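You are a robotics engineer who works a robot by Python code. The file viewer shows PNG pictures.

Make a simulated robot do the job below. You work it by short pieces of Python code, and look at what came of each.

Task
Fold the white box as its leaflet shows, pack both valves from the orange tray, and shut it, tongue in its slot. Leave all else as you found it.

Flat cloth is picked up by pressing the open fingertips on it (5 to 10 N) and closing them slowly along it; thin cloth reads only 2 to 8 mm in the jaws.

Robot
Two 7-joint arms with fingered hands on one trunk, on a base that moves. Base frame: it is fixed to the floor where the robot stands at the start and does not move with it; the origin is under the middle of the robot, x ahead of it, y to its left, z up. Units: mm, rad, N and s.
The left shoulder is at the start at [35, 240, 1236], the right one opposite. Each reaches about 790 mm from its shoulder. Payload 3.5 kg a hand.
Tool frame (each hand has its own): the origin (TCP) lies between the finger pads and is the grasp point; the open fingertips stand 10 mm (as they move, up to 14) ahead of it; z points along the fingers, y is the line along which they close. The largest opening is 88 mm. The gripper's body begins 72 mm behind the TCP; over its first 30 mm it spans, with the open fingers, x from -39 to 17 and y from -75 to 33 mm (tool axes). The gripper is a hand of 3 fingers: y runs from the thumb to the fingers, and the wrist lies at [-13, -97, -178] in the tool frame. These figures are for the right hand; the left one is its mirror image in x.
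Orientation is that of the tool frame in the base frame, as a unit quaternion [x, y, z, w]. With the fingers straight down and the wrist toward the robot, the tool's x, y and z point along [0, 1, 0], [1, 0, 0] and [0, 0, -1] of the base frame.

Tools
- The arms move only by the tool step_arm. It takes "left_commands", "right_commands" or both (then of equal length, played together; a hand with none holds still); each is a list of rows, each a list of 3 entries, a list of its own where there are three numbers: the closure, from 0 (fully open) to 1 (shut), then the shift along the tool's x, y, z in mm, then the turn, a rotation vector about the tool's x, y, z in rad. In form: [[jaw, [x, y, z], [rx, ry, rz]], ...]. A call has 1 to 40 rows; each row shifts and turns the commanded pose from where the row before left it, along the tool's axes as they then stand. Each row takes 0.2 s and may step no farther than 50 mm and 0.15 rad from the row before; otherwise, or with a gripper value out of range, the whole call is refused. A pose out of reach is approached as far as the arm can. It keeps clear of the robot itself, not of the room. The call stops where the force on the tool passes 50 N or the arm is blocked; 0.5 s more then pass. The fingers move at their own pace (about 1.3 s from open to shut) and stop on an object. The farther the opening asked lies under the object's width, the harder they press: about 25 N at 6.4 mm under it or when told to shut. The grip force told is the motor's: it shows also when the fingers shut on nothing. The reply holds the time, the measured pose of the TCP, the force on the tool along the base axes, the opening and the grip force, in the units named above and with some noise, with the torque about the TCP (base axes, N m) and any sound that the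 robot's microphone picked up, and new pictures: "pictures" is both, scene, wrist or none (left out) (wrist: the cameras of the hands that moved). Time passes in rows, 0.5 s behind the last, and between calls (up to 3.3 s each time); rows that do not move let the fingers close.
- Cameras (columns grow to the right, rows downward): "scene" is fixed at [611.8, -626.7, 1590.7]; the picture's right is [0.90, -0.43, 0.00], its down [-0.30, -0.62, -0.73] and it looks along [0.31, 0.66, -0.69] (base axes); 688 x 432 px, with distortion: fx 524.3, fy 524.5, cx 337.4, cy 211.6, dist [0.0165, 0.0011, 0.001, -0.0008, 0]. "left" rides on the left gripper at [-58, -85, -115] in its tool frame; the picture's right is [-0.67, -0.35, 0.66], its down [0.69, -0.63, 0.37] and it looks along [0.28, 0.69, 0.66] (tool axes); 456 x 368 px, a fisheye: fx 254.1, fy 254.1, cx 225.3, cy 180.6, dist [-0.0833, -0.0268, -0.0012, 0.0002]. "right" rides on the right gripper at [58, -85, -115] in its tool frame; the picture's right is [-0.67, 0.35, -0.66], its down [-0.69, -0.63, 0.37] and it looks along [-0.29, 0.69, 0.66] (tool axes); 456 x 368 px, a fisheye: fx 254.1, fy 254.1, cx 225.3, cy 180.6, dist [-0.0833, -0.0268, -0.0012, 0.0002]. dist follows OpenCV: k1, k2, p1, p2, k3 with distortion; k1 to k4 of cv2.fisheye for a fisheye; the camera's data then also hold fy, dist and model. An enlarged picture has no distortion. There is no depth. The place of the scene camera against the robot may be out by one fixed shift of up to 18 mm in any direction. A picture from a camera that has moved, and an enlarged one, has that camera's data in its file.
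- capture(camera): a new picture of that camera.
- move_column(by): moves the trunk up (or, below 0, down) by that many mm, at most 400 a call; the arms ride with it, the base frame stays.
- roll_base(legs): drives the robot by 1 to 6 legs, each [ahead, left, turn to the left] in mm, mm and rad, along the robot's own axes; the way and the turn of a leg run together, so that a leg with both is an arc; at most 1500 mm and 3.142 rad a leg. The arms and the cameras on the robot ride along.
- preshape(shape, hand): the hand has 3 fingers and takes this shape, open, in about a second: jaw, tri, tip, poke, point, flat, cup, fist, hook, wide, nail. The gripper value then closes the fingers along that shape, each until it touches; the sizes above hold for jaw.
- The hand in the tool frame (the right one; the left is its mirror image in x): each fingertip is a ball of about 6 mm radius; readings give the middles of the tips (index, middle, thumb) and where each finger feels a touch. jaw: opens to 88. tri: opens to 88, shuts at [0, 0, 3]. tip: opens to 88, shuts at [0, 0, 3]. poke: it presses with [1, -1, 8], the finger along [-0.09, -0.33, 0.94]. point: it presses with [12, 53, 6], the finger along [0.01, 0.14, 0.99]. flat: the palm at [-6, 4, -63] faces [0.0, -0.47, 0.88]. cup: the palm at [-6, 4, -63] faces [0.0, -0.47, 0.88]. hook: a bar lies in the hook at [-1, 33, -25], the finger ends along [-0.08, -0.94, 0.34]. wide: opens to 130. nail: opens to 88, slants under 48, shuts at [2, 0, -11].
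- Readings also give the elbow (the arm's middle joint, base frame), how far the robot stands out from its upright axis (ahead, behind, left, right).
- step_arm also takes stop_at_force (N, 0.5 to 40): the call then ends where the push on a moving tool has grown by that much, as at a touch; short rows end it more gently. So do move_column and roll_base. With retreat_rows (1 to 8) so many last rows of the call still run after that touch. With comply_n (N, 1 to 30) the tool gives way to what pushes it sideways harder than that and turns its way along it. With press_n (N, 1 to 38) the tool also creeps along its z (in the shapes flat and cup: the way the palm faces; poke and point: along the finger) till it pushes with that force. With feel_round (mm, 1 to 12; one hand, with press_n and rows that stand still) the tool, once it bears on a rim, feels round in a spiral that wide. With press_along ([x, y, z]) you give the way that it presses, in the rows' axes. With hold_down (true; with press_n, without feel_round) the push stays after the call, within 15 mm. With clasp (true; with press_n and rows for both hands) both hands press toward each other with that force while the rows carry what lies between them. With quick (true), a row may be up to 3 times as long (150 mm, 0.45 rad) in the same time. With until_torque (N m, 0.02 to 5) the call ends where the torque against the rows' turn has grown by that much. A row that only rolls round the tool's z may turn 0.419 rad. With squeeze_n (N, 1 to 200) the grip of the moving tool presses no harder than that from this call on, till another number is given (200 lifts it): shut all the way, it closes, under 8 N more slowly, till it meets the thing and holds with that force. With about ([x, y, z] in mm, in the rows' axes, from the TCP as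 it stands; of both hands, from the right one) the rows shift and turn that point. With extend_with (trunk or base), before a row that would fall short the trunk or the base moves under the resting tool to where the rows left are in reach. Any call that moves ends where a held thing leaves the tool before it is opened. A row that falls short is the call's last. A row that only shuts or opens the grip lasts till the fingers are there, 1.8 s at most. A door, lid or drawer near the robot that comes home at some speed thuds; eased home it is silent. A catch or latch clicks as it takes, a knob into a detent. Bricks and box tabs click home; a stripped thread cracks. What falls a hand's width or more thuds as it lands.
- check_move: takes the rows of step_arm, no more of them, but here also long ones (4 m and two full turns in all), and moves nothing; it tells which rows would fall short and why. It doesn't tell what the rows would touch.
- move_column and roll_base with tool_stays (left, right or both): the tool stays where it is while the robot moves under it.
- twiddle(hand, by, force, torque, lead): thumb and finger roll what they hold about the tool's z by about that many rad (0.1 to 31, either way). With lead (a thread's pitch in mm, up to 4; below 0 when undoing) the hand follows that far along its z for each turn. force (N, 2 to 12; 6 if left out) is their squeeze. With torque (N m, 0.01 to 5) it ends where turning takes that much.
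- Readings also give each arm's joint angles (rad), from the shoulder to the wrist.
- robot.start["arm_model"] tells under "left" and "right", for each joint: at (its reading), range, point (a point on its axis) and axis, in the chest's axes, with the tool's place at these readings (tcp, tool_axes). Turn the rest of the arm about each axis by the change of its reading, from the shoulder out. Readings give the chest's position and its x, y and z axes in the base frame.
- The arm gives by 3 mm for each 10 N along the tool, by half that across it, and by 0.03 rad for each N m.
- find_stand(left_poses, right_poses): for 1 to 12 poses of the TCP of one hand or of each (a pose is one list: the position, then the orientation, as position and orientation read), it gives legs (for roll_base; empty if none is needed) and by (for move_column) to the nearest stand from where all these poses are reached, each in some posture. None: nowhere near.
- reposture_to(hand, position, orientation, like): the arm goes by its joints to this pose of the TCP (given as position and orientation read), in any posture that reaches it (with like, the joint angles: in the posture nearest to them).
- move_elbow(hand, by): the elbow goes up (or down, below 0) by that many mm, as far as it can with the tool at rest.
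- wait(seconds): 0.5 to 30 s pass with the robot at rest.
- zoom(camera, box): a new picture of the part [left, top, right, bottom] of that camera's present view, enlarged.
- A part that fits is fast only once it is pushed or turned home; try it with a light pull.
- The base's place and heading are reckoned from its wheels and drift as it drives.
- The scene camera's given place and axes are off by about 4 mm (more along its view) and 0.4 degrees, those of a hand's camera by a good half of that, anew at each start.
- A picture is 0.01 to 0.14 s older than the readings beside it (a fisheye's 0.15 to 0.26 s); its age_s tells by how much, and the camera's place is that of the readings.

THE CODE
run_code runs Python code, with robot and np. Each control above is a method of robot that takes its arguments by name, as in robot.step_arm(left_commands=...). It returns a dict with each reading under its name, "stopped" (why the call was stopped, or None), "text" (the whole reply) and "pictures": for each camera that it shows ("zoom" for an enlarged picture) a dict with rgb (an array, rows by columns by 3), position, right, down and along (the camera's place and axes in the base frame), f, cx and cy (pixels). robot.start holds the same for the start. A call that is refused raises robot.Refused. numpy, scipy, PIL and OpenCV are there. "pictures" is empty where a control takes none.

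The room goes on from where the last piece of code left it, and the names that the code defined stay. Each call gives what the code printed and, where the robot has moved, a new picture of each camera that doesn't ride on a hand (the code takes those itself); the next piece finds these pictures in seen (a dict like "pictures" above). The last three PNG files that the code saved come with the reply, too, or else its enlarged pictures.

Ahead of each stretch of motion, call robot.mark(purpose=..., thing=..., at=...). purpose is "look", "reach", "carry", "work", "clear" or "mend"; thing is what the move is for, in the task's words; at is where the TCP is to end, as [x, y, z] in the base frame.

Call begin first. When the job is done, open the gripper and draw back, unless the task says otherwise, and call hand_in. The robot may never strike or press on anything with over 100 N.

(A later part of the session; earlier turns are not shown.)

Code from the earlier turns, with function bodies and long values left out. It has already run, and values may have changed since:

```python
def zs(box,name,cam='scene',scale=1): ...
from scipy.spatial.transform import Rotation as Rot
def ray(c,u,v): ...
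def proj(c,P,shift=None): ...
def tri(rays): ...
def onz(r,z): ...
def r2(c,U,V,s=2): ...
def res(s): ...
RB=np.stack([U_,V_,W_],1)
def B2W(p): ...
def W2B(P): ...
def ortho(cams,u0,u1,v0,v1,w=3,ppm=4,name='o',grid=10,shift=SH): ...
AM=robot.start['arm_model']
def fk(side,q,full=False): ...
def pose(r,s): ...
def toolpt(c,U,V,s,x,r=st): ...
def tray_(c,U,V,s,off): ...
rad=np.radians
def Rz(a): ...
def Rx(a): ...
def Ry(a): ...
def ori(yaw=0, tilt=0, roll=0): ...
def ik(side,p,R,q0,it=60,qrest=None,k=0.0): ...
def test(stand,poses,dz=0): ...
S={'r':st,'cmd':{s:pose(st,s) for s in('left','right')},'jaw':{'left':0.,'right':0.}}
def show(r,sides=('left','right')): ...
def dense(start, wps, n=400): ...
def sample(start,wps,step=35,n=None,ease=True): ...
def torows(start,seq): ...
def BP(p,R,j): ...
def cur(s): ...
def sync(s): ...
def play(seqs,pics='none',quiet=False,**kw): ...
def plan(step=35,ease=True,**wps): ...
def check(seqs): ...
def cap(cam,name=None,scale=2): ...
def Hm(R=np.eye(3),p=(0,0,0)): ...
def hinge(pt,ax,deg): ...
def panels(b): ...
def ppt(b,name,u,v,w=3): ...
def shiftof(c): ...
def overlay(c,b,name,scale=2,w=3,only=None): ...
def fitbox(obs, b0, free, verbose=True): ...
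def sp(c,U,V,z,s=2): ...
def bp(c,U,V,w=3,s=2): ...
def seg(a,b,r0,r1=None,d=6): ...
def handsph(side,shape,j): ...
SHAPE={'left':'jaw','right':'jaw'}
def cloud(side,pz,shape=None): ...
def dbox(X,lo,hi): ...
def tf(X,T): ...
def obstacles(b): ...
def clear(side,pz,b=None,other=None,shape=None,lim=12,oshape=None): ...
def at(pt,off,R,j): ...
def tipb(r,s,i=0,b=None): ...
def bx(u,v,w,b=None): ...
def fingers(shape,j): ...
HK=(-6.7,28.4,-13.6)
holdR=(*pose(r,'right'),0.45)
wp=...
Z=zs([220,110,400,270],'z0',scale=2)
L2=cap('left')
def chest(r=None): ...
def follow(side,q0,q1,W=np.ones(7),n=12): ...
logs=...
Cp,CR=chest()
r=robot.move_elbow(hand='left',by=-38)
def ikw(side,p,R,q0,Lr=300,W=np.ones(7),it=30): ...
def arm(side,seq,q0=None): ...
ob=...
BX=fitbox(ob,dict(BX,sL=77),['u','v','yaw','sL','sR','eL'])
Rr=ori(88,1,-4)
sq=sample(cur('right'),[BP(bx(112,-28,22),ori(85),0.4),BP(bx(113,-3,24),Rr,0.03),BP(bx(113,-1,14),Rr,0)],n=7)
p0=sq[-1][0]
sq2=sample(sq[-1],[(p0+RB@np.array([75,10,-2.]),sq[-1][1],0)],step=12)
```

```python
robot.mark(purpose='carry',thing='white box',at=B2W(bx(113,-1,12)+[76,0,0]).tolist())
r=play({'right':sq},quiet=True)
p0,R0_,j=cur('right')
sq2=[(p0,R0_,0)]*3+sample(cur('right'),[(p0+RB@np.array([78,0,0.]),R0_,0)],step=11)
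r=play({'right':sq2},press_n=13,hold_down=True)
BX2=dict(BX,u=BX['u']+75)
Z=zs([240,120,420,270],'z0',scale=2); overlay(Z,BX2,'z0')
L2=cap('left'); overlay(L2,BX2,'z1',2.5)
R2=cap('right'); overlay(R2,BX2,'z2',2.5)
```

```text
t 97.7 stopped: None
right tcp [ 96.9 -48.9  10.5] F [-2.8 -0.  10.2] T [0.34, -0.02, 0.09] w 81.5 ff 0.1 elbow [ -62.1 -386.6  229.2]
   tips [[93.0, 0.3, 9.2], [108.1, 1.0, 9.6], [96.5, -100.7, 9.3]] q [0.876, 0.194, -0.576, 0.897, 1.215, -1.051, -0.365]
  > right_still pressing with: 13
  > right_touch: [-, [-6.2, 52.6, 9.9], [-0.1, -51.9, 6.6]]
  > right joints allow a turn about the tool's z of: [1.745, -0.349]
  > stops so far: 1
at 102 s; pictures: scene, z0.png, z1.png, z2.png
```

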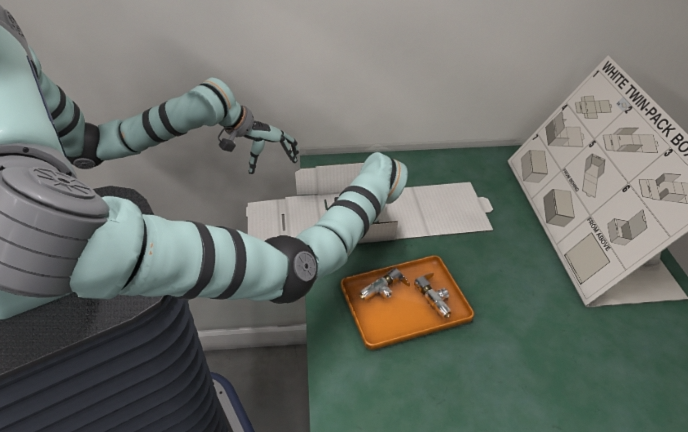

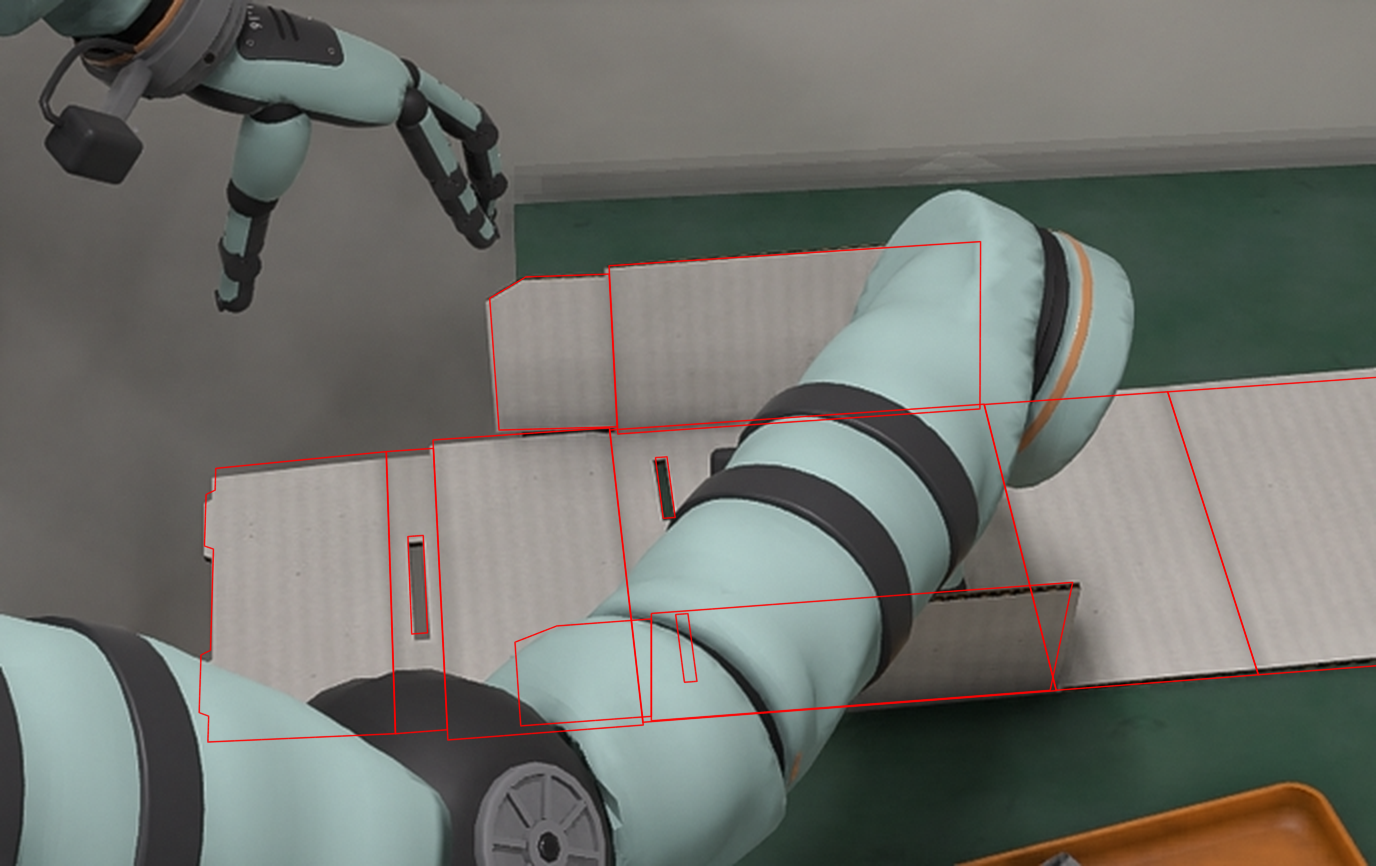

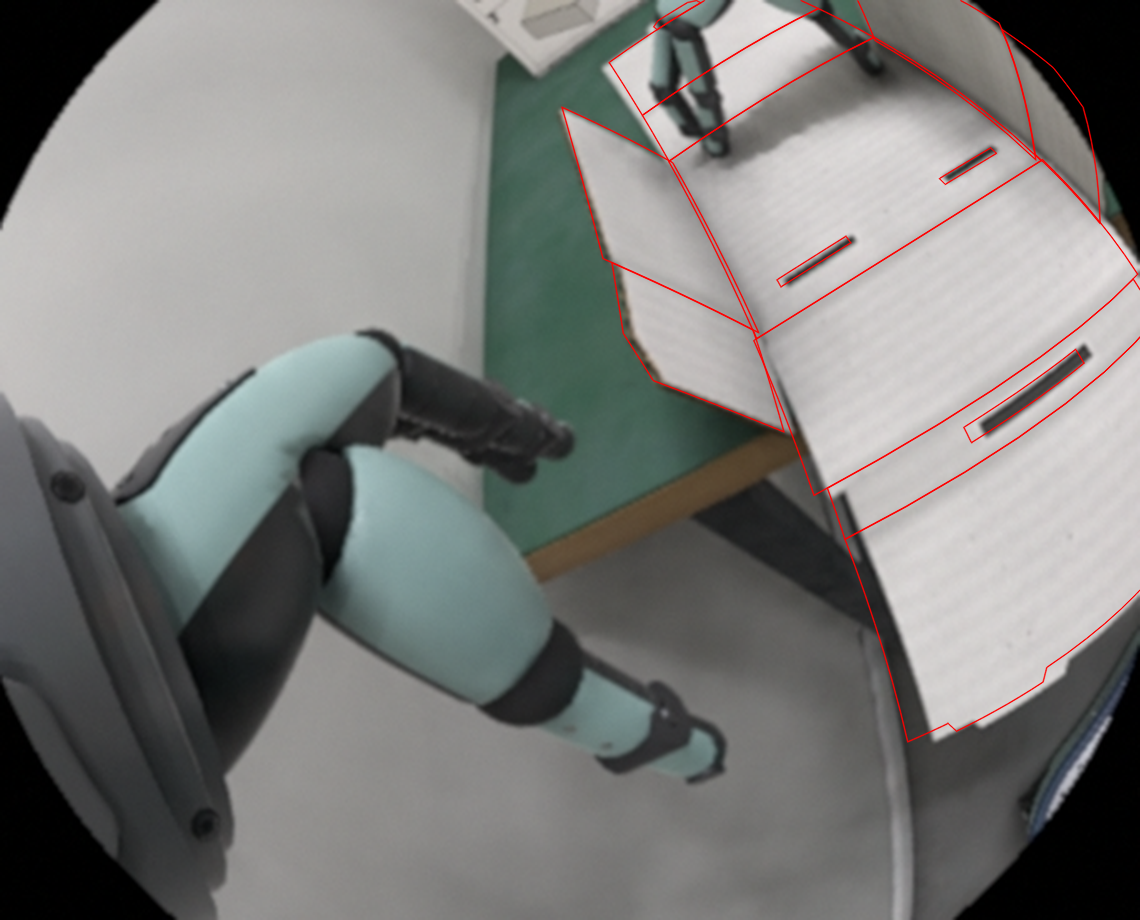

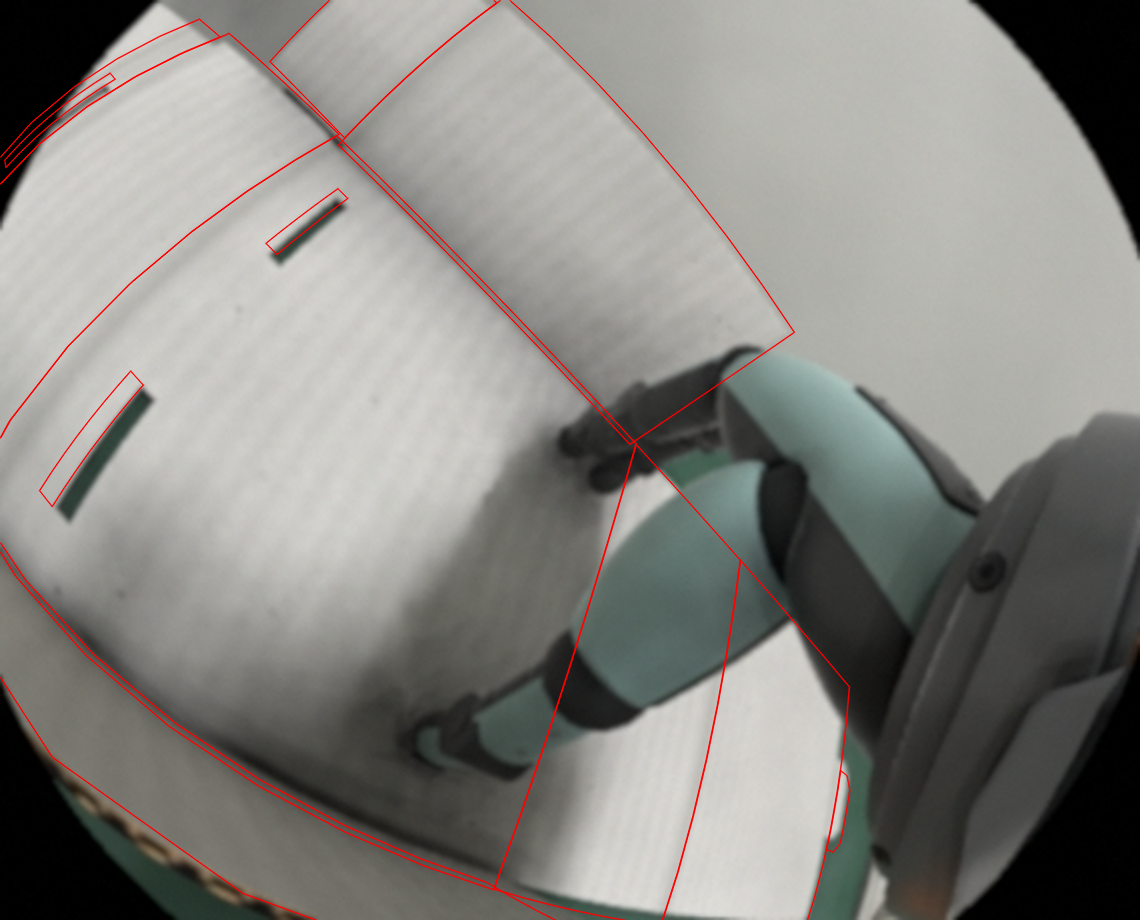

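```python
ob=[(Z,2,*a,n,*b_) for a,n,b_ in [((419,590),'base',(-78.3,0,3)),((664,489),'base',(15.2,42.1,3)),((216,477),'base',(-152,70.2,3)),((606,267),'sL',(0,144.8,1.5)),((1079,585),'sR',(139.7,-144.8,1.5))]]
ob+=[(L2,2.5,*a,n,*b_) for a,n,b_ in [((820,261),'base',(15.2,42.1,3)),((971,164),'base',(15.2,-42.1,3)),((1036,391),'base',(-78.3,0,3)),((934,741),'base',(-152,70.2,3)),((602,68),'base',(347.2,76.3,3)),((561,108),'sL',(139.7,144.8,3)),((655,381),'eL',(-45,133.5,3))]]
BX=fitbox(ob,BX2,['u','v','yaw','sL','sR','eL'])
holdR=(*pose(S['r'],'right'),0)
def gap(side,pz,b,name,parts=None,shape=None):
    T,lo,hi=obstacles(b)[name]; return min(dbox(tf(X,T),lo,hi).min() for k,X in cloud(side,pz,shape).items() if parts is None or k in parts)
def touch(side,b,name,u,v,off,R,j,g=0,parts=None,face=-1):
    # put tool point off on the outer normal through (u,v) of the panel so that the hand is g from it
    lo,hi=0.,60.
    for _ in range(14):
        m=(lo+hi)/2; pz=at(ppt(b,name,u,v,-m if face<0 else 3+m),off,R,j)
        if gap(side,pz,b,name,parts)<g: lo=m
        else: hi=m
    return pz
IL=(-5.3,48.5,2.4);ML=(8.9,50.3,2.9)
Y=BX['yaw']; Re=ori(Y+8,10)
mixo=lambda a,b_,t:np.array(a)*(1-t)+np.array(b_)*t
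wpL=[];stL=[]
for e,g,t in[(-5,8,0),(25,0,0),(55,0,0.3),(85,0,0.8),(108,0,1),(127,0,1)]:
    bb=dict(BX,eL=e); wpL.append(touch('left',bb,'eL',-33,76.5+32,mixo(IL,ML,t),Re,0,g)); stL.append(bb)
    print('L',e,W2B(wpL[-1][0]),clear('left',wpL[-1],bb,holdR))
wpR=[];Re2=ori(Y+0,10)
for e,g,t in[(0,8,1),(25,0,1),(55,0,0.7),(85,0,0.2),(108,0,0),(127,0,0)]:
    bb=dict(BX,eL=67,eR=e); wpR.append(touch('left',bb,'eR',-32,-76.5-32,mixo(IL,ML,t),Re2,0,g))
    print('R',e,W2B(wpR[-1][0]),clear('left',wpR[-1],bb,holdR))
sq=sample(cur('left'),wpL,step=14); q,_,_=arm('left',sq)
```

```text
{'u': -17.9, 'v': -61.02, 'yaw': 5.25, 'sR': 76.52, 'sL': 73.54, 'eL': -9.59} res [0.4 0.5 2.  1.4 0.5 1.1 1.3 1.2 2.4 0.6 0.1 1.2]
L -5 [-106.8   50.7   15.7] index-eL:8
L 25 [-108.1   11.6   27.2] index-eL:0 middle-eL:7 thumb-i:8
L 55 [-98.6  -8.7  32.2] index-eL:-0 middle-eL:4
L 85 [-82.8 -24.8  35.3] middle-eL:-0 index-eL:1
L 108 [-67.8 -28.5  36. ] middle-eL:-0 index-eL:5
L 127 [-56.1 -24.4  35.1] middle-eL:-0 index-eL:8
R 0 [ -88.8 -185.7   20.8] middle-eR:8
R 25 [ -94.4 -161.3   26.7] middle-eR:0
R 55 [ -90.5 -139.    30.9] middle-eR:0 thumb-i:12
R 85 [ -77.  -118.3   33.8] middle-eR:0 index-eR:5 middle-o.cam:57
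R 108 [ -59.1 -111.7   34.2] index-eR:0 middle-eR:2 middle-o.cam:49
R 127 [ -48.2 -113.4   33.6] index-eR:0 middle-eR:6 index-o.cam:40
left elbow max v 43 min w 125 end [-459.4   -4.1  128.7] wrist max v 36 end [-181.9  -41.   193.4] err 0 q [0.27, 0.21, -0.52, 1.84, 0.36, -1.34, 0.79]
at 102 s; pictures: none, as the robot has not moved
```

```python
wpL=[]
for e,g,t,h in[(-9,8,0,46),(22,0,0,39),(55,0,0.3,33),(85,0,0.8,31),(108,0,1,30),(128,0,1,30)]:
    wpL.append(touch('left',dict(BX,eL=e),'eL',-33,76.5+h,mixo(IL,ML,t),Re,0,g))
wpR=[]
for e,g,t,h in[(0,9,1,42),(25,0,1,38),(55,0,0.7,33),(85,0,0.2,31),(108,0,0,30),(128,0,0,30)]:
    wpR.append(touch('left',dict(BX,eL=67,eR=e),'eR',-32,-76.5-h,mixo(IL,ML,t),Re2,0,g))
sq1=sample(cur('left'),wpL,step=16); sq1+=[sq1[-1]]*2
FP=(2,50,2.6)
tr=[at(bx(-15,36,44),FP,Re,0),at(bx(-52,0,48),FP,ori(Y+5,10),0),at(bx(-64,-70,48),FP,Re2,0),at(bx(-56,-108,42),FP,Re2,0),wpR[0]]
sq2=sample(sq1[-1],tr,step=26)
print([clear('left',c,dict(BX,eL=67),holdR,lim=7) for c in sq2]); q,_,_=arm('left',sq1+sq2); print(len(sq1),len(sq2))
robot.mark(purpose='work',thing='left ear of the white box',at=sq1[-1][0].tolist())
r=play({'left':sq1})
robot.mark(purpose='reach',thing='right ear of the white box',at=sq2[-1][0].tolist())
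r=play({'left':sq2})
b3=dict(BX,eL=67)
Z=zs([240,120,420,270],'z0',scale=2); overlay(Z,b3,'z0')
L2=cap('left'); overlay(L2,b3,'z1',2.5)
R2=cap('right'); overlay(R2,b3,'z2',2.5)
```

```text
['middle-eL:7', 'middle-eL:2', '', '', '', '', '', '', '', '', '']
left elbow max v 46 min w 116 end [-432.5   -4.3  135. ] wrist max v 38 end [-215.7 -184.9  189.3] err 0 q [0.38, 0.21, -1.04, 1.91, 0.25, -1.52, 1.27]
16 11
t 107.4 stopped: None
left tcp [-54.4 -23.4  32.9] F [-0.8  0.1 -0.2] T [-0.02, -0.01, 0.0] w 79.9 ff 0.0 elbow [-459.6   -6.3  127.7]
   tips [[-4.9, -16.7, 39.5], [-8.1, -3.1, 38.8], [-102.1, -34.7, 23.1]] q [0.258, 0.201, -0.518, 1.838, 0.347, -1.332, 0.78]
  > left_mean force: [-0.43, 0.06, -0.13]
  > left_touch: [-, [13.3, 56.5, 2.3], -]
  > right_mean force: [-0.66, -0.76, 13.33]
  > right_still pressing with: 13
  > right_touch: [-, [-5.4, 51.6, 8.1], [2.7, -53.0, 5.7]]
  > left joints allow a turn about the tool's z of: [5.061, -0.524]
  > stops so far: 1
t 110.5 stopped: None
left tcp [ -88.2 -185.9   29.6] F [-0.5 -0.4 -0.5] T [0.01, -0.02, -0.03] w 80.8 ff 0.0 elbow [-455.8  -45.9  122.2]
   tips [[-38.2, -186.2, 35.9], [-38.8, -173.1, 34.4], [-137.0, -190.4, 20.1]] q [0.237, 0.106, -0.923, 1.901, 0.154, -1.475, 1.063]
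  > right_still pressing with: 13
  > right_touch: [-, [-5.1, 52.3, 9.8], [3.2, -52.8, 6.4]]
  > left joints allow a turn about the tool's z of: [2.967, -0.349]
  > stops so far: 1
at 115 s; pictures: scene, z0.png, z1.png, z2.png
```

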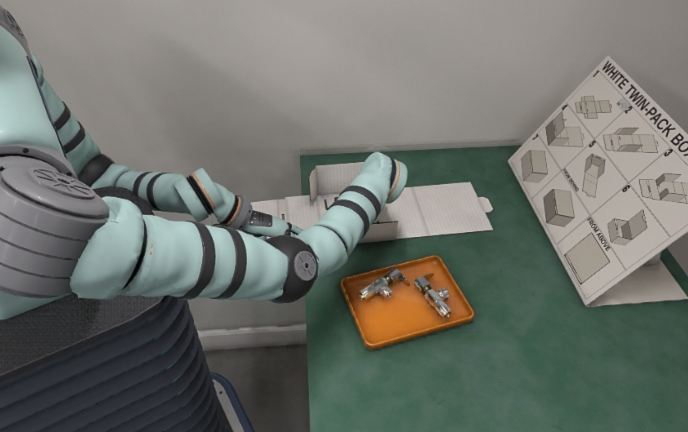

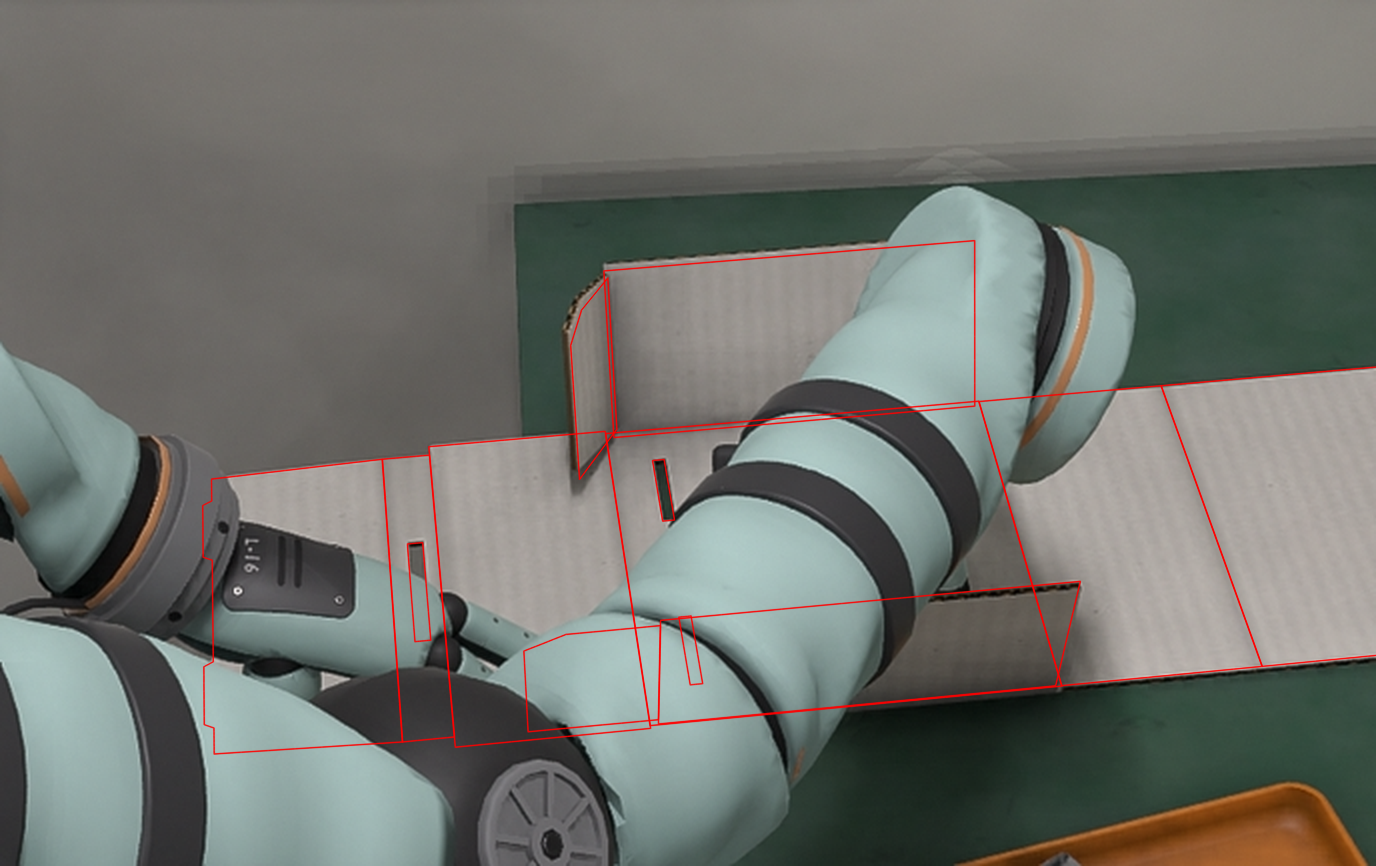

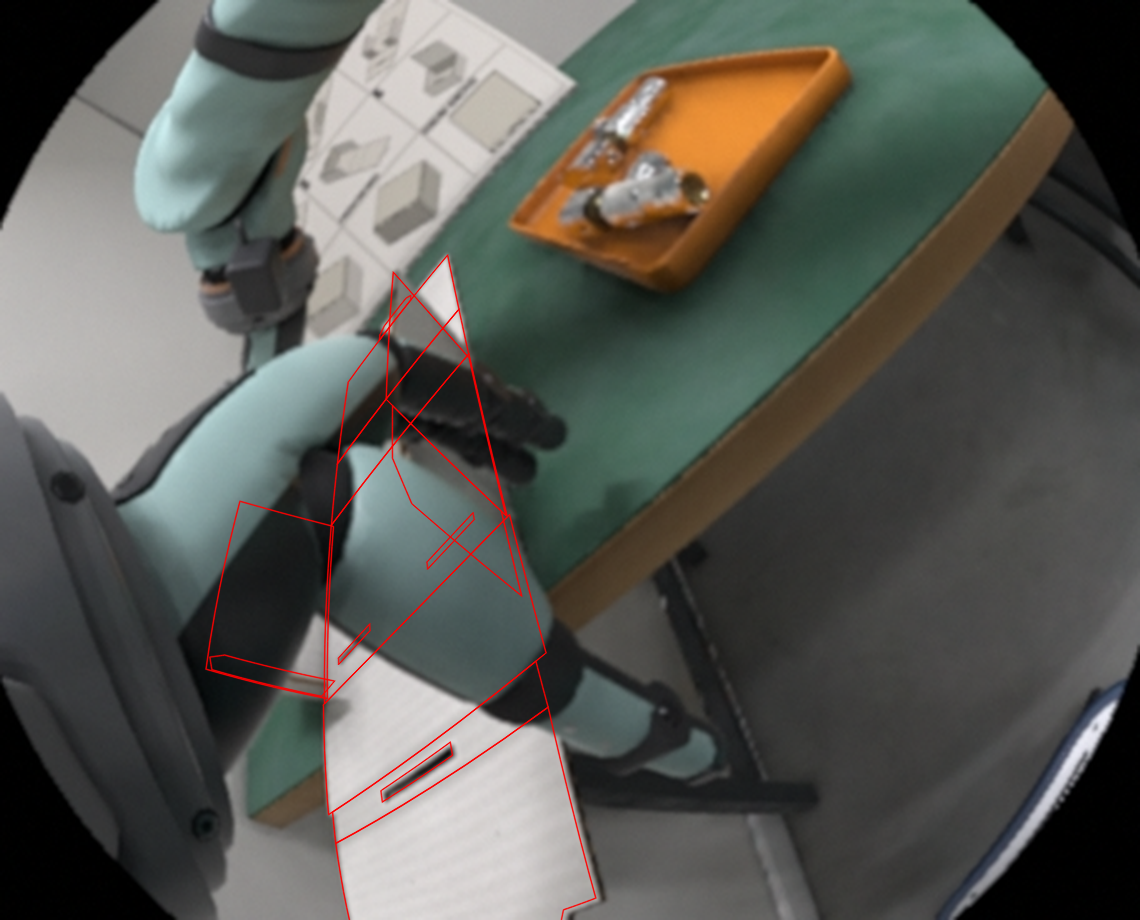

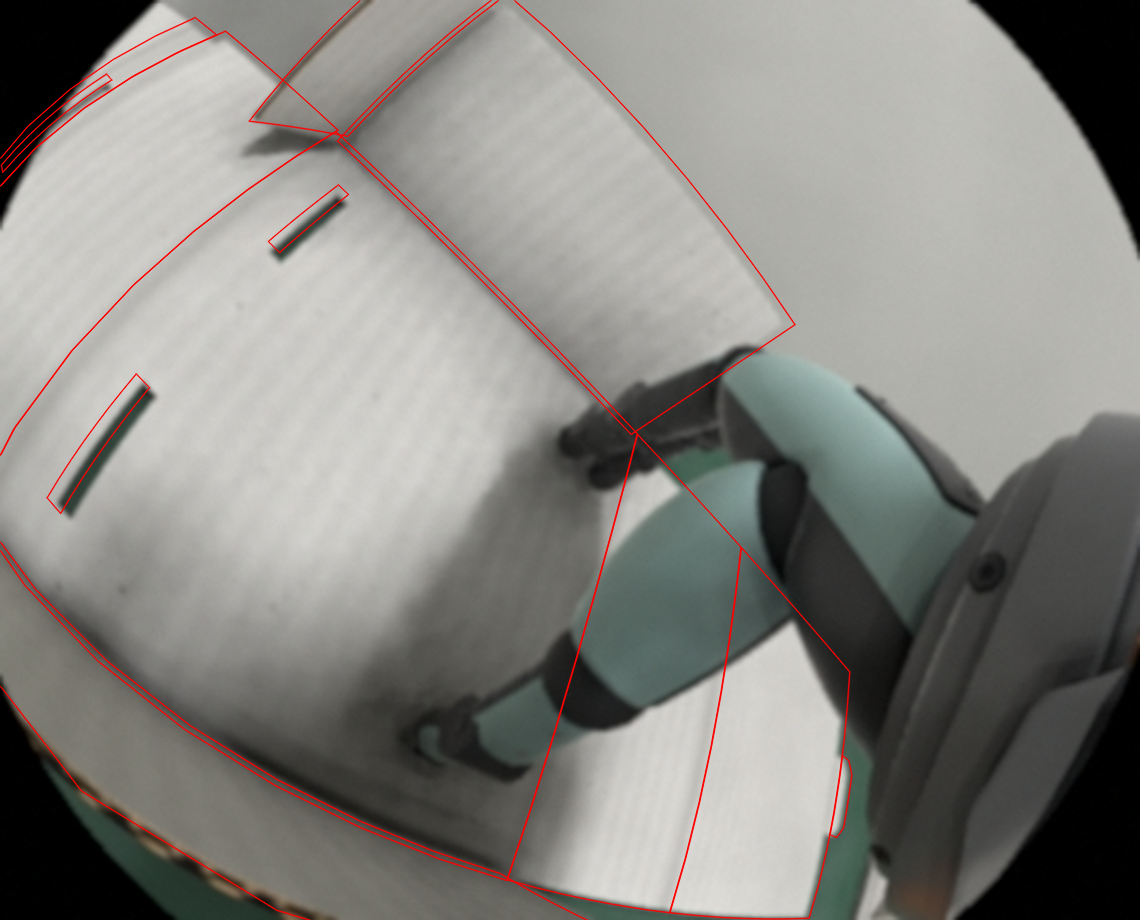

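```python
BX['eL']=65
sq1=sample(cur('left'),wpR[1:],step=15); sq1+=[sq1[-1]]*2
robot.mark(purpose='work',thing='right ear of the white box',at=sq1[-1][0].tolist())
r=play({'left':sq1})
b3=dict(BX,eR=66)
tr=[at(bx(-15,-36,46),FP,Re2,0),at(bx(-75,-10,68),FP,ori(Y-2,20),0),at(bx(-150,35,55),FP,ori(Y-8,38),0),at(bx(-174,48,12),FP,ori(Y-10,50),0),at(bx(-166,48,-26),FP,ori(Y-10,53),0),at(bx(-135,48,-36),FP,ori(Y-10,53),0)]
sq2=sample(cur('left'),tr,step=24)
for c in sq2: print(W2B(c[0]),clear('left',c,b3,holdR,lim=14))
q,E,Wr=arm('left',sq2); print(E[-5:],Wr[-5:]); check({'left':sq2})
```

```text
t 117.6 stopped: None
left tcp [ -47.9 -111.8   31.2] F [-0.9  0.5 -0.6] T [-0.03, 0.01, 0.02] w 80.3 ff 0.0 elbow [-430.6    8.6  137.5]
   tips [[0.8, -112.8, 38.3], [0.1, -99.2, 36.7], [-96.8, -116.3, 21.6]] q [0.382, 0.232, -0.806, 1.826, 0.337, -1.368, 0.997]
  > left_mean force: [-0.71, -0.06, 0.09]
  > left_touch: [[-9.6, 53.7, 5.6], -, -]
  > right_mean force: [-0.64, -0.74, 12.49]
  > right_still pressing with: 13
  > right_touch: [-, [-5.7, 52.3, 8.1], [3.4, -53.0, 5.5]]
  > left joints allow a turn about the tool's z of: [3.142, -0.524]
  > stops so far: 1
[ -50.8 -112.4   32.4] index-eR:-4 middle-eR:12 thumb-t:13 thumb-i:13 index-o.cam:43
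[ -59.9 -110.1   35. ] index-eR:-8 middle-eR:12 middle-o.cam:50
[ -75.  -105.9   38.9] index-eR:-6 middle-eR:8 middle-o.cam:59
[-95.8 -99.4  44.5] index-eR:11
[-117.9  -91.6   50.4] 
[-138.4  -83.    53.3] 
[-157.8  -72.9   51.5] flange-column:12
[-177.2  -61.6   46.3] cam-column:1 flange-column:8
[-194.7  -50.7   38.6] cam-column:-12
[-208.3  -41.9   29.3] cam-column:-10
[-218.   -35.8   17.1] cam-column:4
[-226.1  -30.7   -2.2] 
[-229.7  -28.3  -23.7] 
[-226.3  -28.1  -48.6] middle-i:13
[-218.2  -27.6  -65.9] 
[-204.4  -26.4  -72.2] cam-column:12 middle-i:13
[-193.   -25.3  -74.2] middle-i:7 cam-column:11
[-188.9  -24.9  -74.4] middle-i:5 cam-column:11
left elbow max v 63 min w 125 end [-605.7  -73.6  125.2] wrist max v 4 end [-387.4    4.3  -44.7] err 0 q [-0.25, 0.21, -0.28, 1.38, -0.76, 0.77, 0.39]
[[-648.9  -88.8  140.6]
 [-630.8  -88.3  133.1]
 [-618.   -80.7  128.7]
 [-608.8  -75.3  126. ]
 [-605.7  -73.6  125.2]] [[-424.     1.   -14.2]
 [-416.7    1.6  -36.2]
 [-402.9    2.8  -42.5]
 [-391.5    3.9  -44.5]
 [-387.4    4.3  -44.7]]
left hand would fall short: row 16, 17, 18 (row 16: the arm would meet the robot's body; short by 14.0 mm and 0.0 rad; another posture of the arm reaches the last pose; with extend_with the robot looks for a place from which the rows are in reach)
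left fingertips at the last pose, as now bent (base frame): [[804.0, 187.0, 777.0], [813.0, 198.0, 783.0], [755.0, 219.0, 705.0]]
at 119 s; pictures: scene
```

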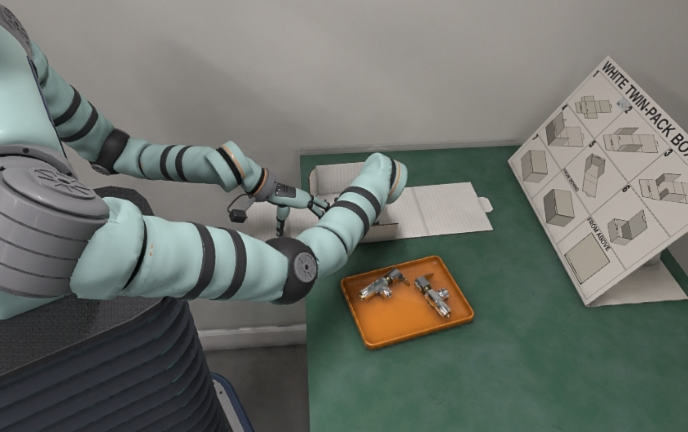

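```python
def mkpath(vv,yw,tl):
    tr=[at(bx(-16,-30,46),FP,Re2,0),at(bx(-62,15,66),FP,ori(Y-4,15),0),at(bx(-130,vv-4,58),FP,ori(Y+yw+3,28),0),at(bx(-168,vv,18),FP,ori(Y+yw,tl-6),0),at(bx(-165,vv,-16),FP,ori(Y+yw,tl),0),at(bx(-140,vv,-24),FP,ori(Y+yw,tl),0)]
    return tr
for vv,yw,tl in[(55,-10,45),(55,-18,45),(58,-24,45),(55,-16,50),(58,-14,42)]:
    sq2=sample(cur('left'),mkpath(vv,yw,tl),step=24)
    print(vv,yw,tl,[clear('left',c,b3,holdR,lim=12) for c in sq2[3:]])
    arm('left',sq2); print(robot.check_move(left_commands=torows(cur('left'),sq2))['text'].split('\n')[0])
```

```text
55 -10 45 ['', '', '', '', '', 'cam-column:9', 'cam-column:10', '', 'middle-i:9 index-i:11', 'middle-i:8', 'middle-i:5', 'middle-i:-2', 'middle-i:-5 index-i:11']
left elbow max v 84 min w 137 end [-638.1  -29.7  142.5] wrist max v 11 end [-392.    10.7   -0.2] err 0 q [-0.27, 0.41, -0.44, 1.61, -0.52, 0.41, 0.51]
every row is in reach
55 -18 45 ['', '', '', '', '', '', '', '', '', 'middle-i:6 index-i:11', 'middle-i:6', 'middle-i:3', 'middle-i:-3', 'middle-i:-6 index-i:11']
left elbow max v 109 min w 137 end [-624.7   33.9  158.9] wrist max v 42 end [-385.6   42.4   -0.2] err 0 q [-0.14, 0.6, -0.61, 1.57, -0.25, 0.47, 0.36]
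every row is in reach
58 -24 45 ['', '', '', '', '', '', '', '', '', '', 'middle-i:5 index-i:11', 'middle-i:6', 'middle-i:2', 'middle-i:-4', 'middle-i:-7 index-i:11']
left elbow max v 136 min w 137 end [-604.6   77.8  176.6] wrist max v 68 end [-378.2   68.4   -0.2] err 0 q [-0.01, 0.73, -0.77, 1.52, -0.08, 0.56, 0.26]
every row is in reach
55 -16 50 ['', '', '', '', '', '', '', '', '', '', 'middle-i:6 index-i:10', 'middle-i:8', 'middle-i:5', 'middle-i:-1', 'middle-i:-3']
left elbow max v 102 min w 137 end [-621.3    5.7  145.9] wrist max v 35 end [-388.8   34.8  -20.5] err 0 q [-0.17, 0.5, -0.53, 1.48, -0.35, 0.62, 0.31]
every row is in reach
58 -14 42 ['', '', '', '', '', '', '', '', '', 'middle-i:6 index-i:10', 'middle-i:6', 'middle-i:3', 'middle-i:-3 index-i:12', 'middle-i:-7 index-i:10']
left elbow max v 96 min w 137 end [-636.3   16.2  156. ] wrist max v 29 end [-388.1   29.4   11.8] err 0 q [-0.2, 0.56, -0.55, 1.64, -0.33, 0.33, 0.47]
every row is in reach
at 124 s; pictures: scene
```

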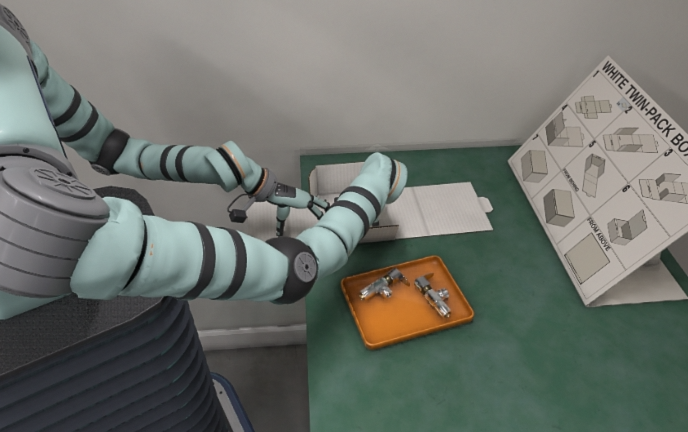

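```python
def mk2(vv,yw,tl,v2,y2,t2,v3,y3,t3,h3):
    return [at(bx(-16,-32,46),FP,Re2,0),at(bx(-62,v2,64),FP,ori(Y+y2,t2),0),at(bx(-130,v3,h3),FP,ori(Y+y3,t3),0),at(bx(-168,vv,16),FP,ori(Y+yw,tl-5),0),at(bx(-165,vv,-15),FP,ori(Y+yw,tl),0),at(bx(-146,vv,-22),FP,ori(Y+yw,tl),0)]
for a in[(55,-9,45,5,0,22,42,-3,34,55),(56,-8,45,10,3,25,48,0,36,55),(57,-7,44,15,4,25,52,-1,36,50),(55,-10,45,-5,-2,25,35,-6,36,65)]:
    sq2=sample(cur('left'),mk2(*a),step=24)
    print(a,[clear('left',c,b3,holdR,lim=12) for c in sq2[2:]])
    q,E,Wr=arm('left',sq2); print(E[:,1].round(0)); print(robot.check_move(left_commands=torows(cur('left'),sq2))['text'].split('\n')[0])
```

```text
(55, -9, 45, 5, 0, 22, 42, -3, 34, 55) ['index-eR:-3 middle-eR:11', '', '', '', '', '', 'cam-column:-1', 'cam-column:-9', 'cam-column:11', 'middle-i:11', 'middle-i:7 index-i:10', 'middle-i:5', 'middle-i:0', 'middle-i:-2']
left elbow max v 57 min w 137 end [-640.9  -66.   138.2] wrist max v 6 end [-398.5    6.1    1.7] err 0 q [-0.34, 0.3, -0.31, 1.63, -0.89, 0.47, 0.74]
[  9.  12.  18.  29.  41.  49.  57.  57.  48.  35.  11. -19. -59. -69. -67. -66.]
every row is in reach
(56, -8, 45, 10, 3, 25, 48, 0, 36, 55) ['index-eR:-2 middle-eR:12', '', '', '', '', 'flange-column:4', 'cam-column:6', 'cam-column:-10', 'cam-column:3', '', 'middle-i:6 index-i:9', 'middle-i:6', 'middle-i:0', 'middle-i:-2 index-i:12']
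left elbow max v 47 min w 135 end [-636.5  -88.1  135.3] wrist max v 3 end [-399.     3.1    1.7] err 0 q [-0.36, 0.22, -0.24, 1.63, -1.06, 0.53, 0.83]
[  9.  13.  19.  27.  33.  37.  42.  47.  41.  27.   7. -29. -79. -92. -89. -88.]
every row is in reach
(57, -7, 44, 15, 4, 25, 52, -1, 36, 50) ['index-eR:-2 middle-eR:12', '', '', '', '', 'flange-column:8', 'cam-column:11', 'cam-column:-5', 'cam-column:3', '', 'middle-i:7 index-i:9', 'middle-i:6', 'middle-i:0', 'middle-i:-3 cam-column:11 index-i:12']
left elbow max v 50 min w 136 end [-639.5  -87.   136.6] wrist max v 0 end [-398.9    0.1    5.8] err 0 q [-0.37, 0.23, -0.26, 1.66, -1.06, 0.47, 0.86]
[  9.  13.  19.  26.  32.  36.  42.  50.  47.  31.  11. -21. -76. -91. -88. -87.]
every row is in reach
(55, -10, 45, -5, -2, 25, 35, -6, 36, 65) ['index-eR:-3 middle-eR:11', 'index-eR:10', '', '', '', 'flange-column:9', 'cam-column:6', 'cam-column:-8', 'cam-column:0', '', 'middle-i:10', 'middle-i:7 index-i:10', 'middle-i:5', 'middle-i:0', 'middle-i:-3']
left elbow max v 58 min w 137 end [-641.3  -56.4  139.4] wrist max v 10 end [-398.    10.1    1.7] err 0 q [-0.32, 0.33, -0.34, 1.63, -0.84, 0.47, 0.72]
[  9.  13.  18.  28.  37.  44.  50.  57.  58.  48.  36.  12. -14. -50. -60. -57. -56.]
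every row is in reach
at 129 s; pictures: scene
```

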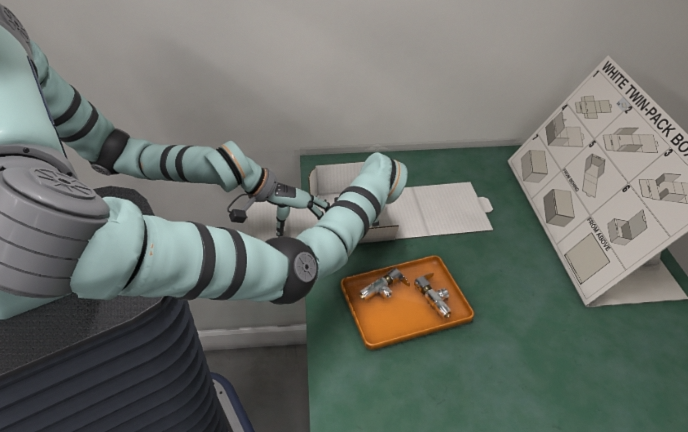

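```python
tr=mk2(55,-13,45,8,1,23,47,-6,35,52)
sq2=sample(cur('left'),tr,step=24); print([clear('left',c,b3,holdR,lim=12) for c in sq2[2:]]); q,E,Wr=arm('left',sq2); print(E[:,1].round(0))
robot.mark(purpose='reach',thing='front wall of the white box',at=tr[-1][0].tolist())
r=play({'left':sample(cur('left'),tr[:3],step=26)})
Z=zs([240,120,420,270],'z0',scale=2); overlay(Z,b3,'z0')
L2=cap('left'); overlay(L2,b3,'z1',2.5)
sq2=sample(cur('left'),tr[3:],step=18); q,E,Wr=arm('left',sq2); print(E[:,1].round(0)); check({'left':sq2})
```

```text
['index-eR:-2 middle-eR:11', '', '', '', '', '', 'cam-column:6', 'cam-column:3', '', 'middle-i:11', 'middle-i:6 index-i:10', 'middle-i:5', 'middle-i:0', 'middle-i:-3']
left elbow max v 65 min w 137 end [-640.   -36.7  141.9] wrist max v 22 end [-396.1   22.1    1.7] err 0 q [-0.29, 0.39, -0.37, 1.61, -0.8, 0.49, 0.71]
[  9.  13.  18.  29.  38.  45.  58.  65.  61.  48.  28.   6. -29. -40. -38. -37.]
  off left [ 2.5  1.4 -1. ] 0.4
t 132.0 stopped: None
left tcp [-191.6  -26.1   24.5] F [0.3 0.6 0.6] T [0.01, -0.02, 0.02] w 81.4 ff 0.0 elbow [-646.1   55.1  178.7]
   tips [[-152.6, -31.3, 46.7], [-149.4, -18.6, 50.1], [-232.1, -25.4, -4.9]] q [-0.176, 0.721, -0.672, 2.105, -0.447, -0.374, 1.07]
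  > right_still pressing with: 13
  > right_touch: [-, [-5.6, 53.4, 9.4], [3.5, -53.2, 5.6]]
  > left joints allow a turn about the tool's z of: [2.443, -1.047]
  > stops so far: 1
left elbow max v 50 min w 142 end [-640.3  -35.8  141.7] wrist max v 22 end [-396.1   22.1    1.7] err 0 q [-0.29, 0.39, -0.37, 1.61, -0.8, 0.49, 0.71]
[ 50.  38.  21.   7. -21. -39. -37. -36.]
every row is in reach
left fingertips at the last pose, as now bent (base frame): [[796.0, 198.0, 793.0], [805.0, 208.0, 797.0], [739.0, 238.0, 728.0]]
at 136 s; pictures: scene, z0.png, z1.png
```

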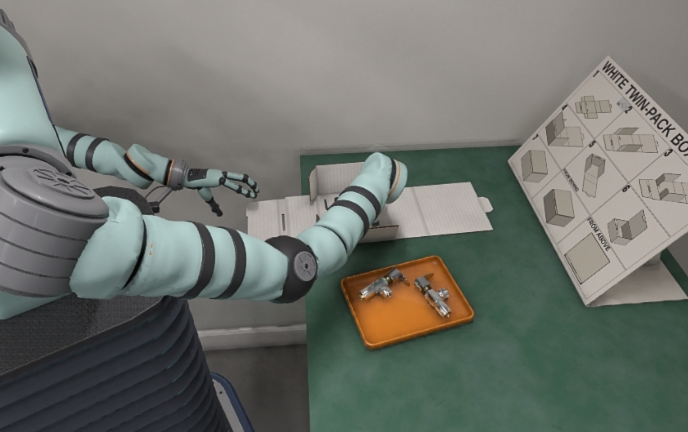

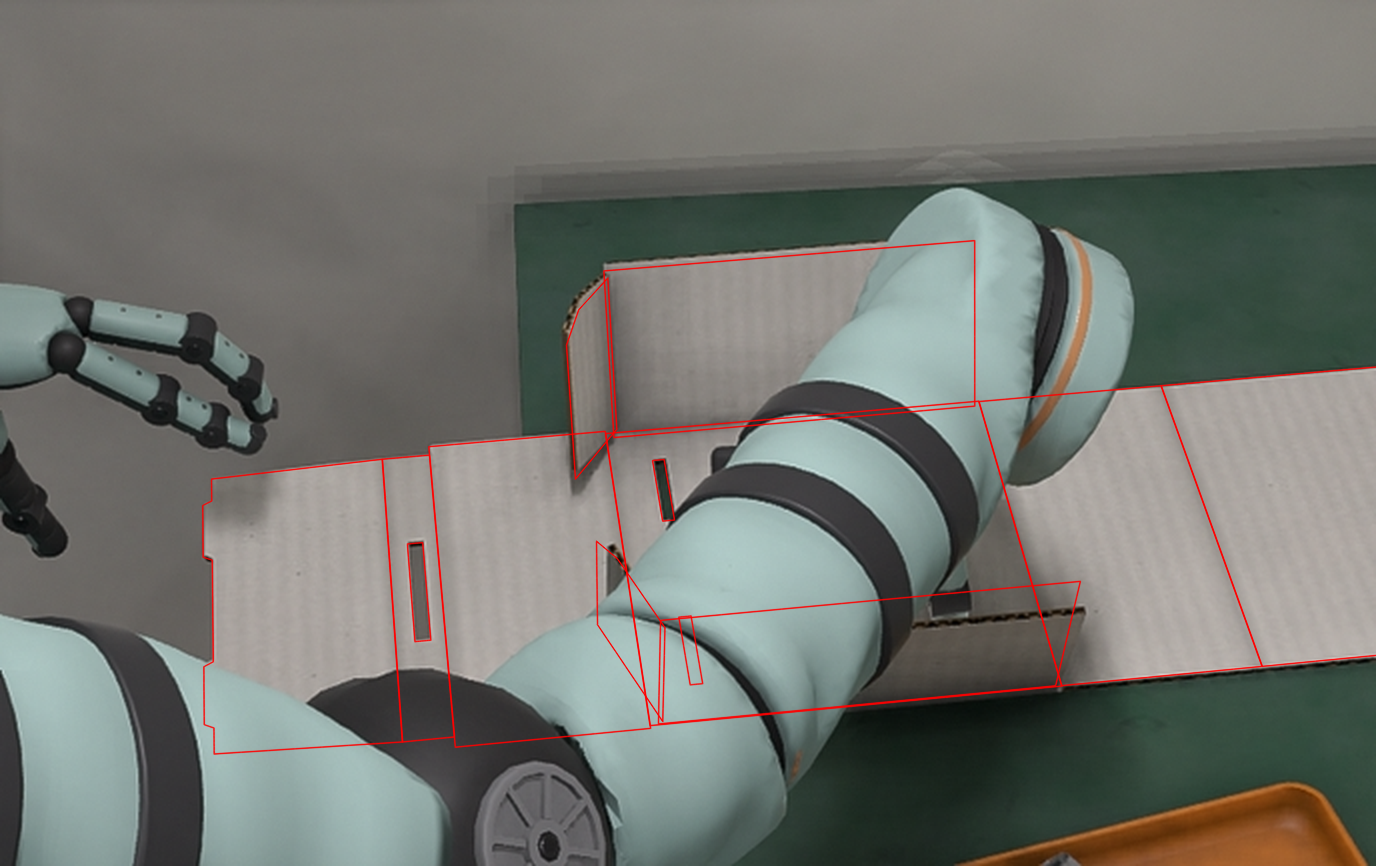

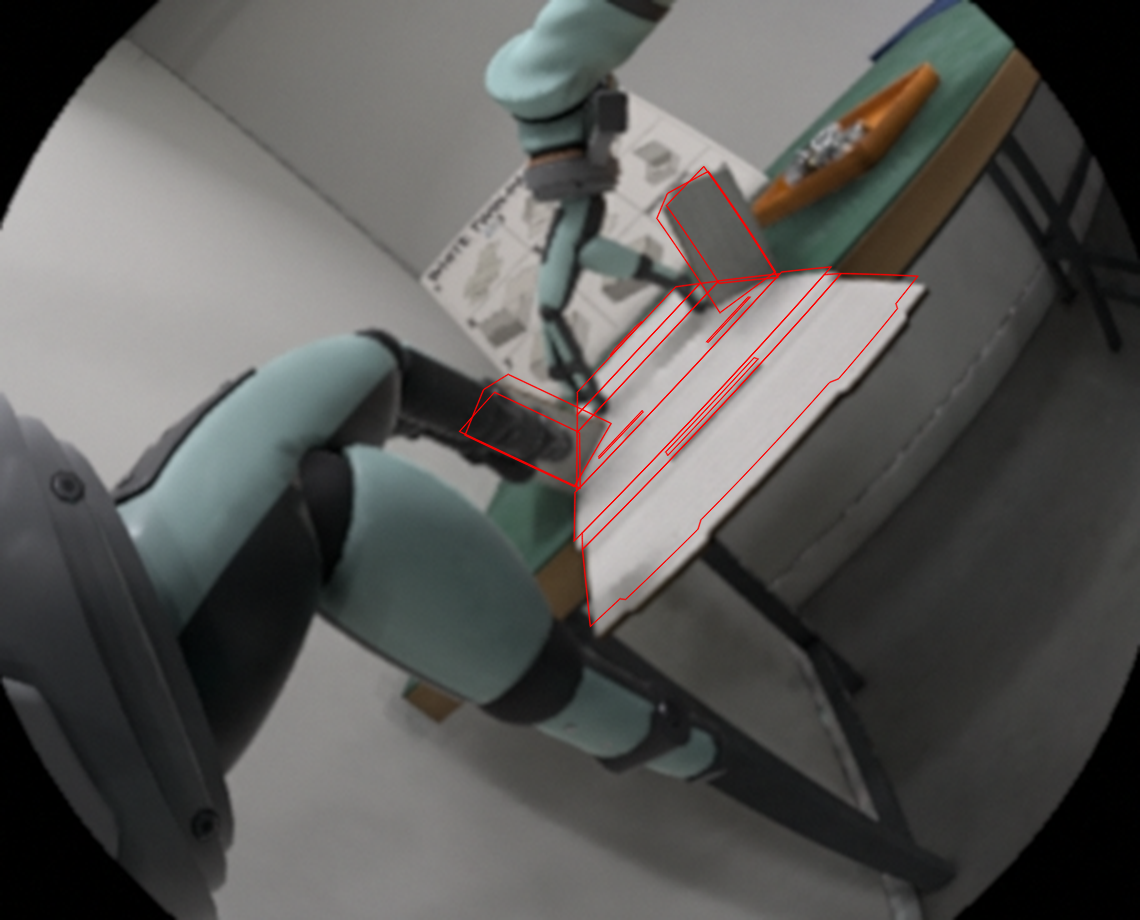

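```python
BX=fitbox([(Z,2,1084,610,'sR',139.7,-144.8,1.5),(Z,2,611,546,'eR',-45,-133.5,1.5)],b3,['sR','eR'])
def pol(a,rr,v): return bx(-3-rr*np.cos(rad(a)),v,1.5+rr*np.sin(rad(a)))
lift=[at(pol(a,rr,v),FP,ori(Y+yw,tl),0) for a,rr,v,yw,tl in[(5,134,53,-12,48),(25,127,44,-9,50),(45,123,32,-5,50),(65,120,19,-1,48),(78,118,10,2,46)]]
sq2=sample(cur('left'),tr[3:]+lift,step=17); print(len(sq2)); q,E,Wr=arm('left',sq2); print(E[:,1].round(0)); check({'left':sq2})
print([clear('left',c,None,holdR,lim=14) for c in sq2])
```

```text
{'u': -17.9, 'v': -61.02, 'yaw': 5.25, 'sR': 68.8, 'sL': 73.54, 'eL': 65, 'eR': 74.05} res [0.6 0.4]
23
left elbow max v 52 min w 122 end [-560.4  -24.5  121.7] wrist max v 22 end [-277.4  -72.3  136.6] err 0 q [-0.04, 0.3, -0.64, 1.98, -0.55, -0.48, 0.98]
[ 52.  49.  41.  29.  14.  -6. -29. -38. -36. -37. -37. -38. -40. -40. -38. -36. -31. -24. -21. -21. -22. -24. -24.]
every row is in reach
left fingertips at the last pose, as now bent (base frame): [[896.0, 116.0, 932.0], [902.0, 129.0, 936.0], [832.0, 140.0, 865.0]]
['cam-column:0', 'cam-column:2', 'cam-column:10', '', '', '', '', '', '', '', '', '', 'cam-column:13', 'cam-column:13', '', '', '', '', '', '', '', '', '']
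at 138 s; pictures: scene
```

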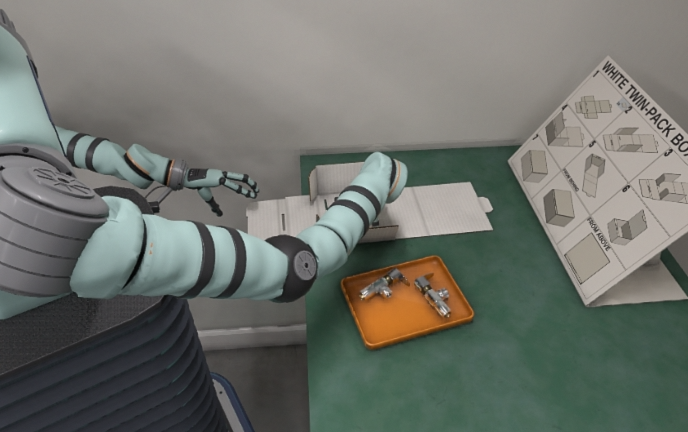

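```python
t3=[at(bx(-171,55,16),FP,ori(Y-13,40),0),at(bx(-168,55,-15),FP,ori(Y-13,45),0),at(bx(-146,55,-22),FP,ori(Y-13,45),0)]
sq2=sample(cur('left'),t3+lift,step=17)
robot.mark(purpose='work',thing='front wall of the white box',at=sq2[-1][0].tolist())
r=play({'left':sq2+[sq2[-1]]*2})
b3=dict(BX,f=65,t=20,i=10)
Z=zs([240,110,420,260],'z0',scale=2); overlay(Z,b3,'z0')
L2=cap('left'); overlay(L2,b3,'z1',2.5)
R2=zs([0,0,260,260],'z2',cam='right'); overlay(R2,b3,'z2',2.5)
```

```text
t 144.4 stopped: None
left tcp [-81.9 -58.9  81.5] F [-0.5 -0.8 -0.2] T [0.01, 0.01, -0.02] w 82.2 ff 0.1 elbow [-560.7  -25.4  121.4]
   tips [[-47.5, -59.4, 110.9], [-46.8, -46.4, 114.8], [-115.6, -63.0, 44.8]] q [-0.051, 0.3, -0.628, 1.99, -0.545, -0.463, 0.953]
  > left_mean force: [-0.78, 0.16, -0.28]
  > left_touch: [-, [6.2, 52.9, 9.7], -]
  > right_mean force: [0.31, -1.24, 13.13]
  > right_still pressing with: 13
  > right_touch: [-, [-5.7, 52.9, 8.5], [3.8, -52.5, 5.8]]
  > left joints allow a turn about the tool's z of: [2.793, -0.349]
  > stops so far: 1
at 149 s; pictures: scene, z0.png, z1.png, z2.png
```

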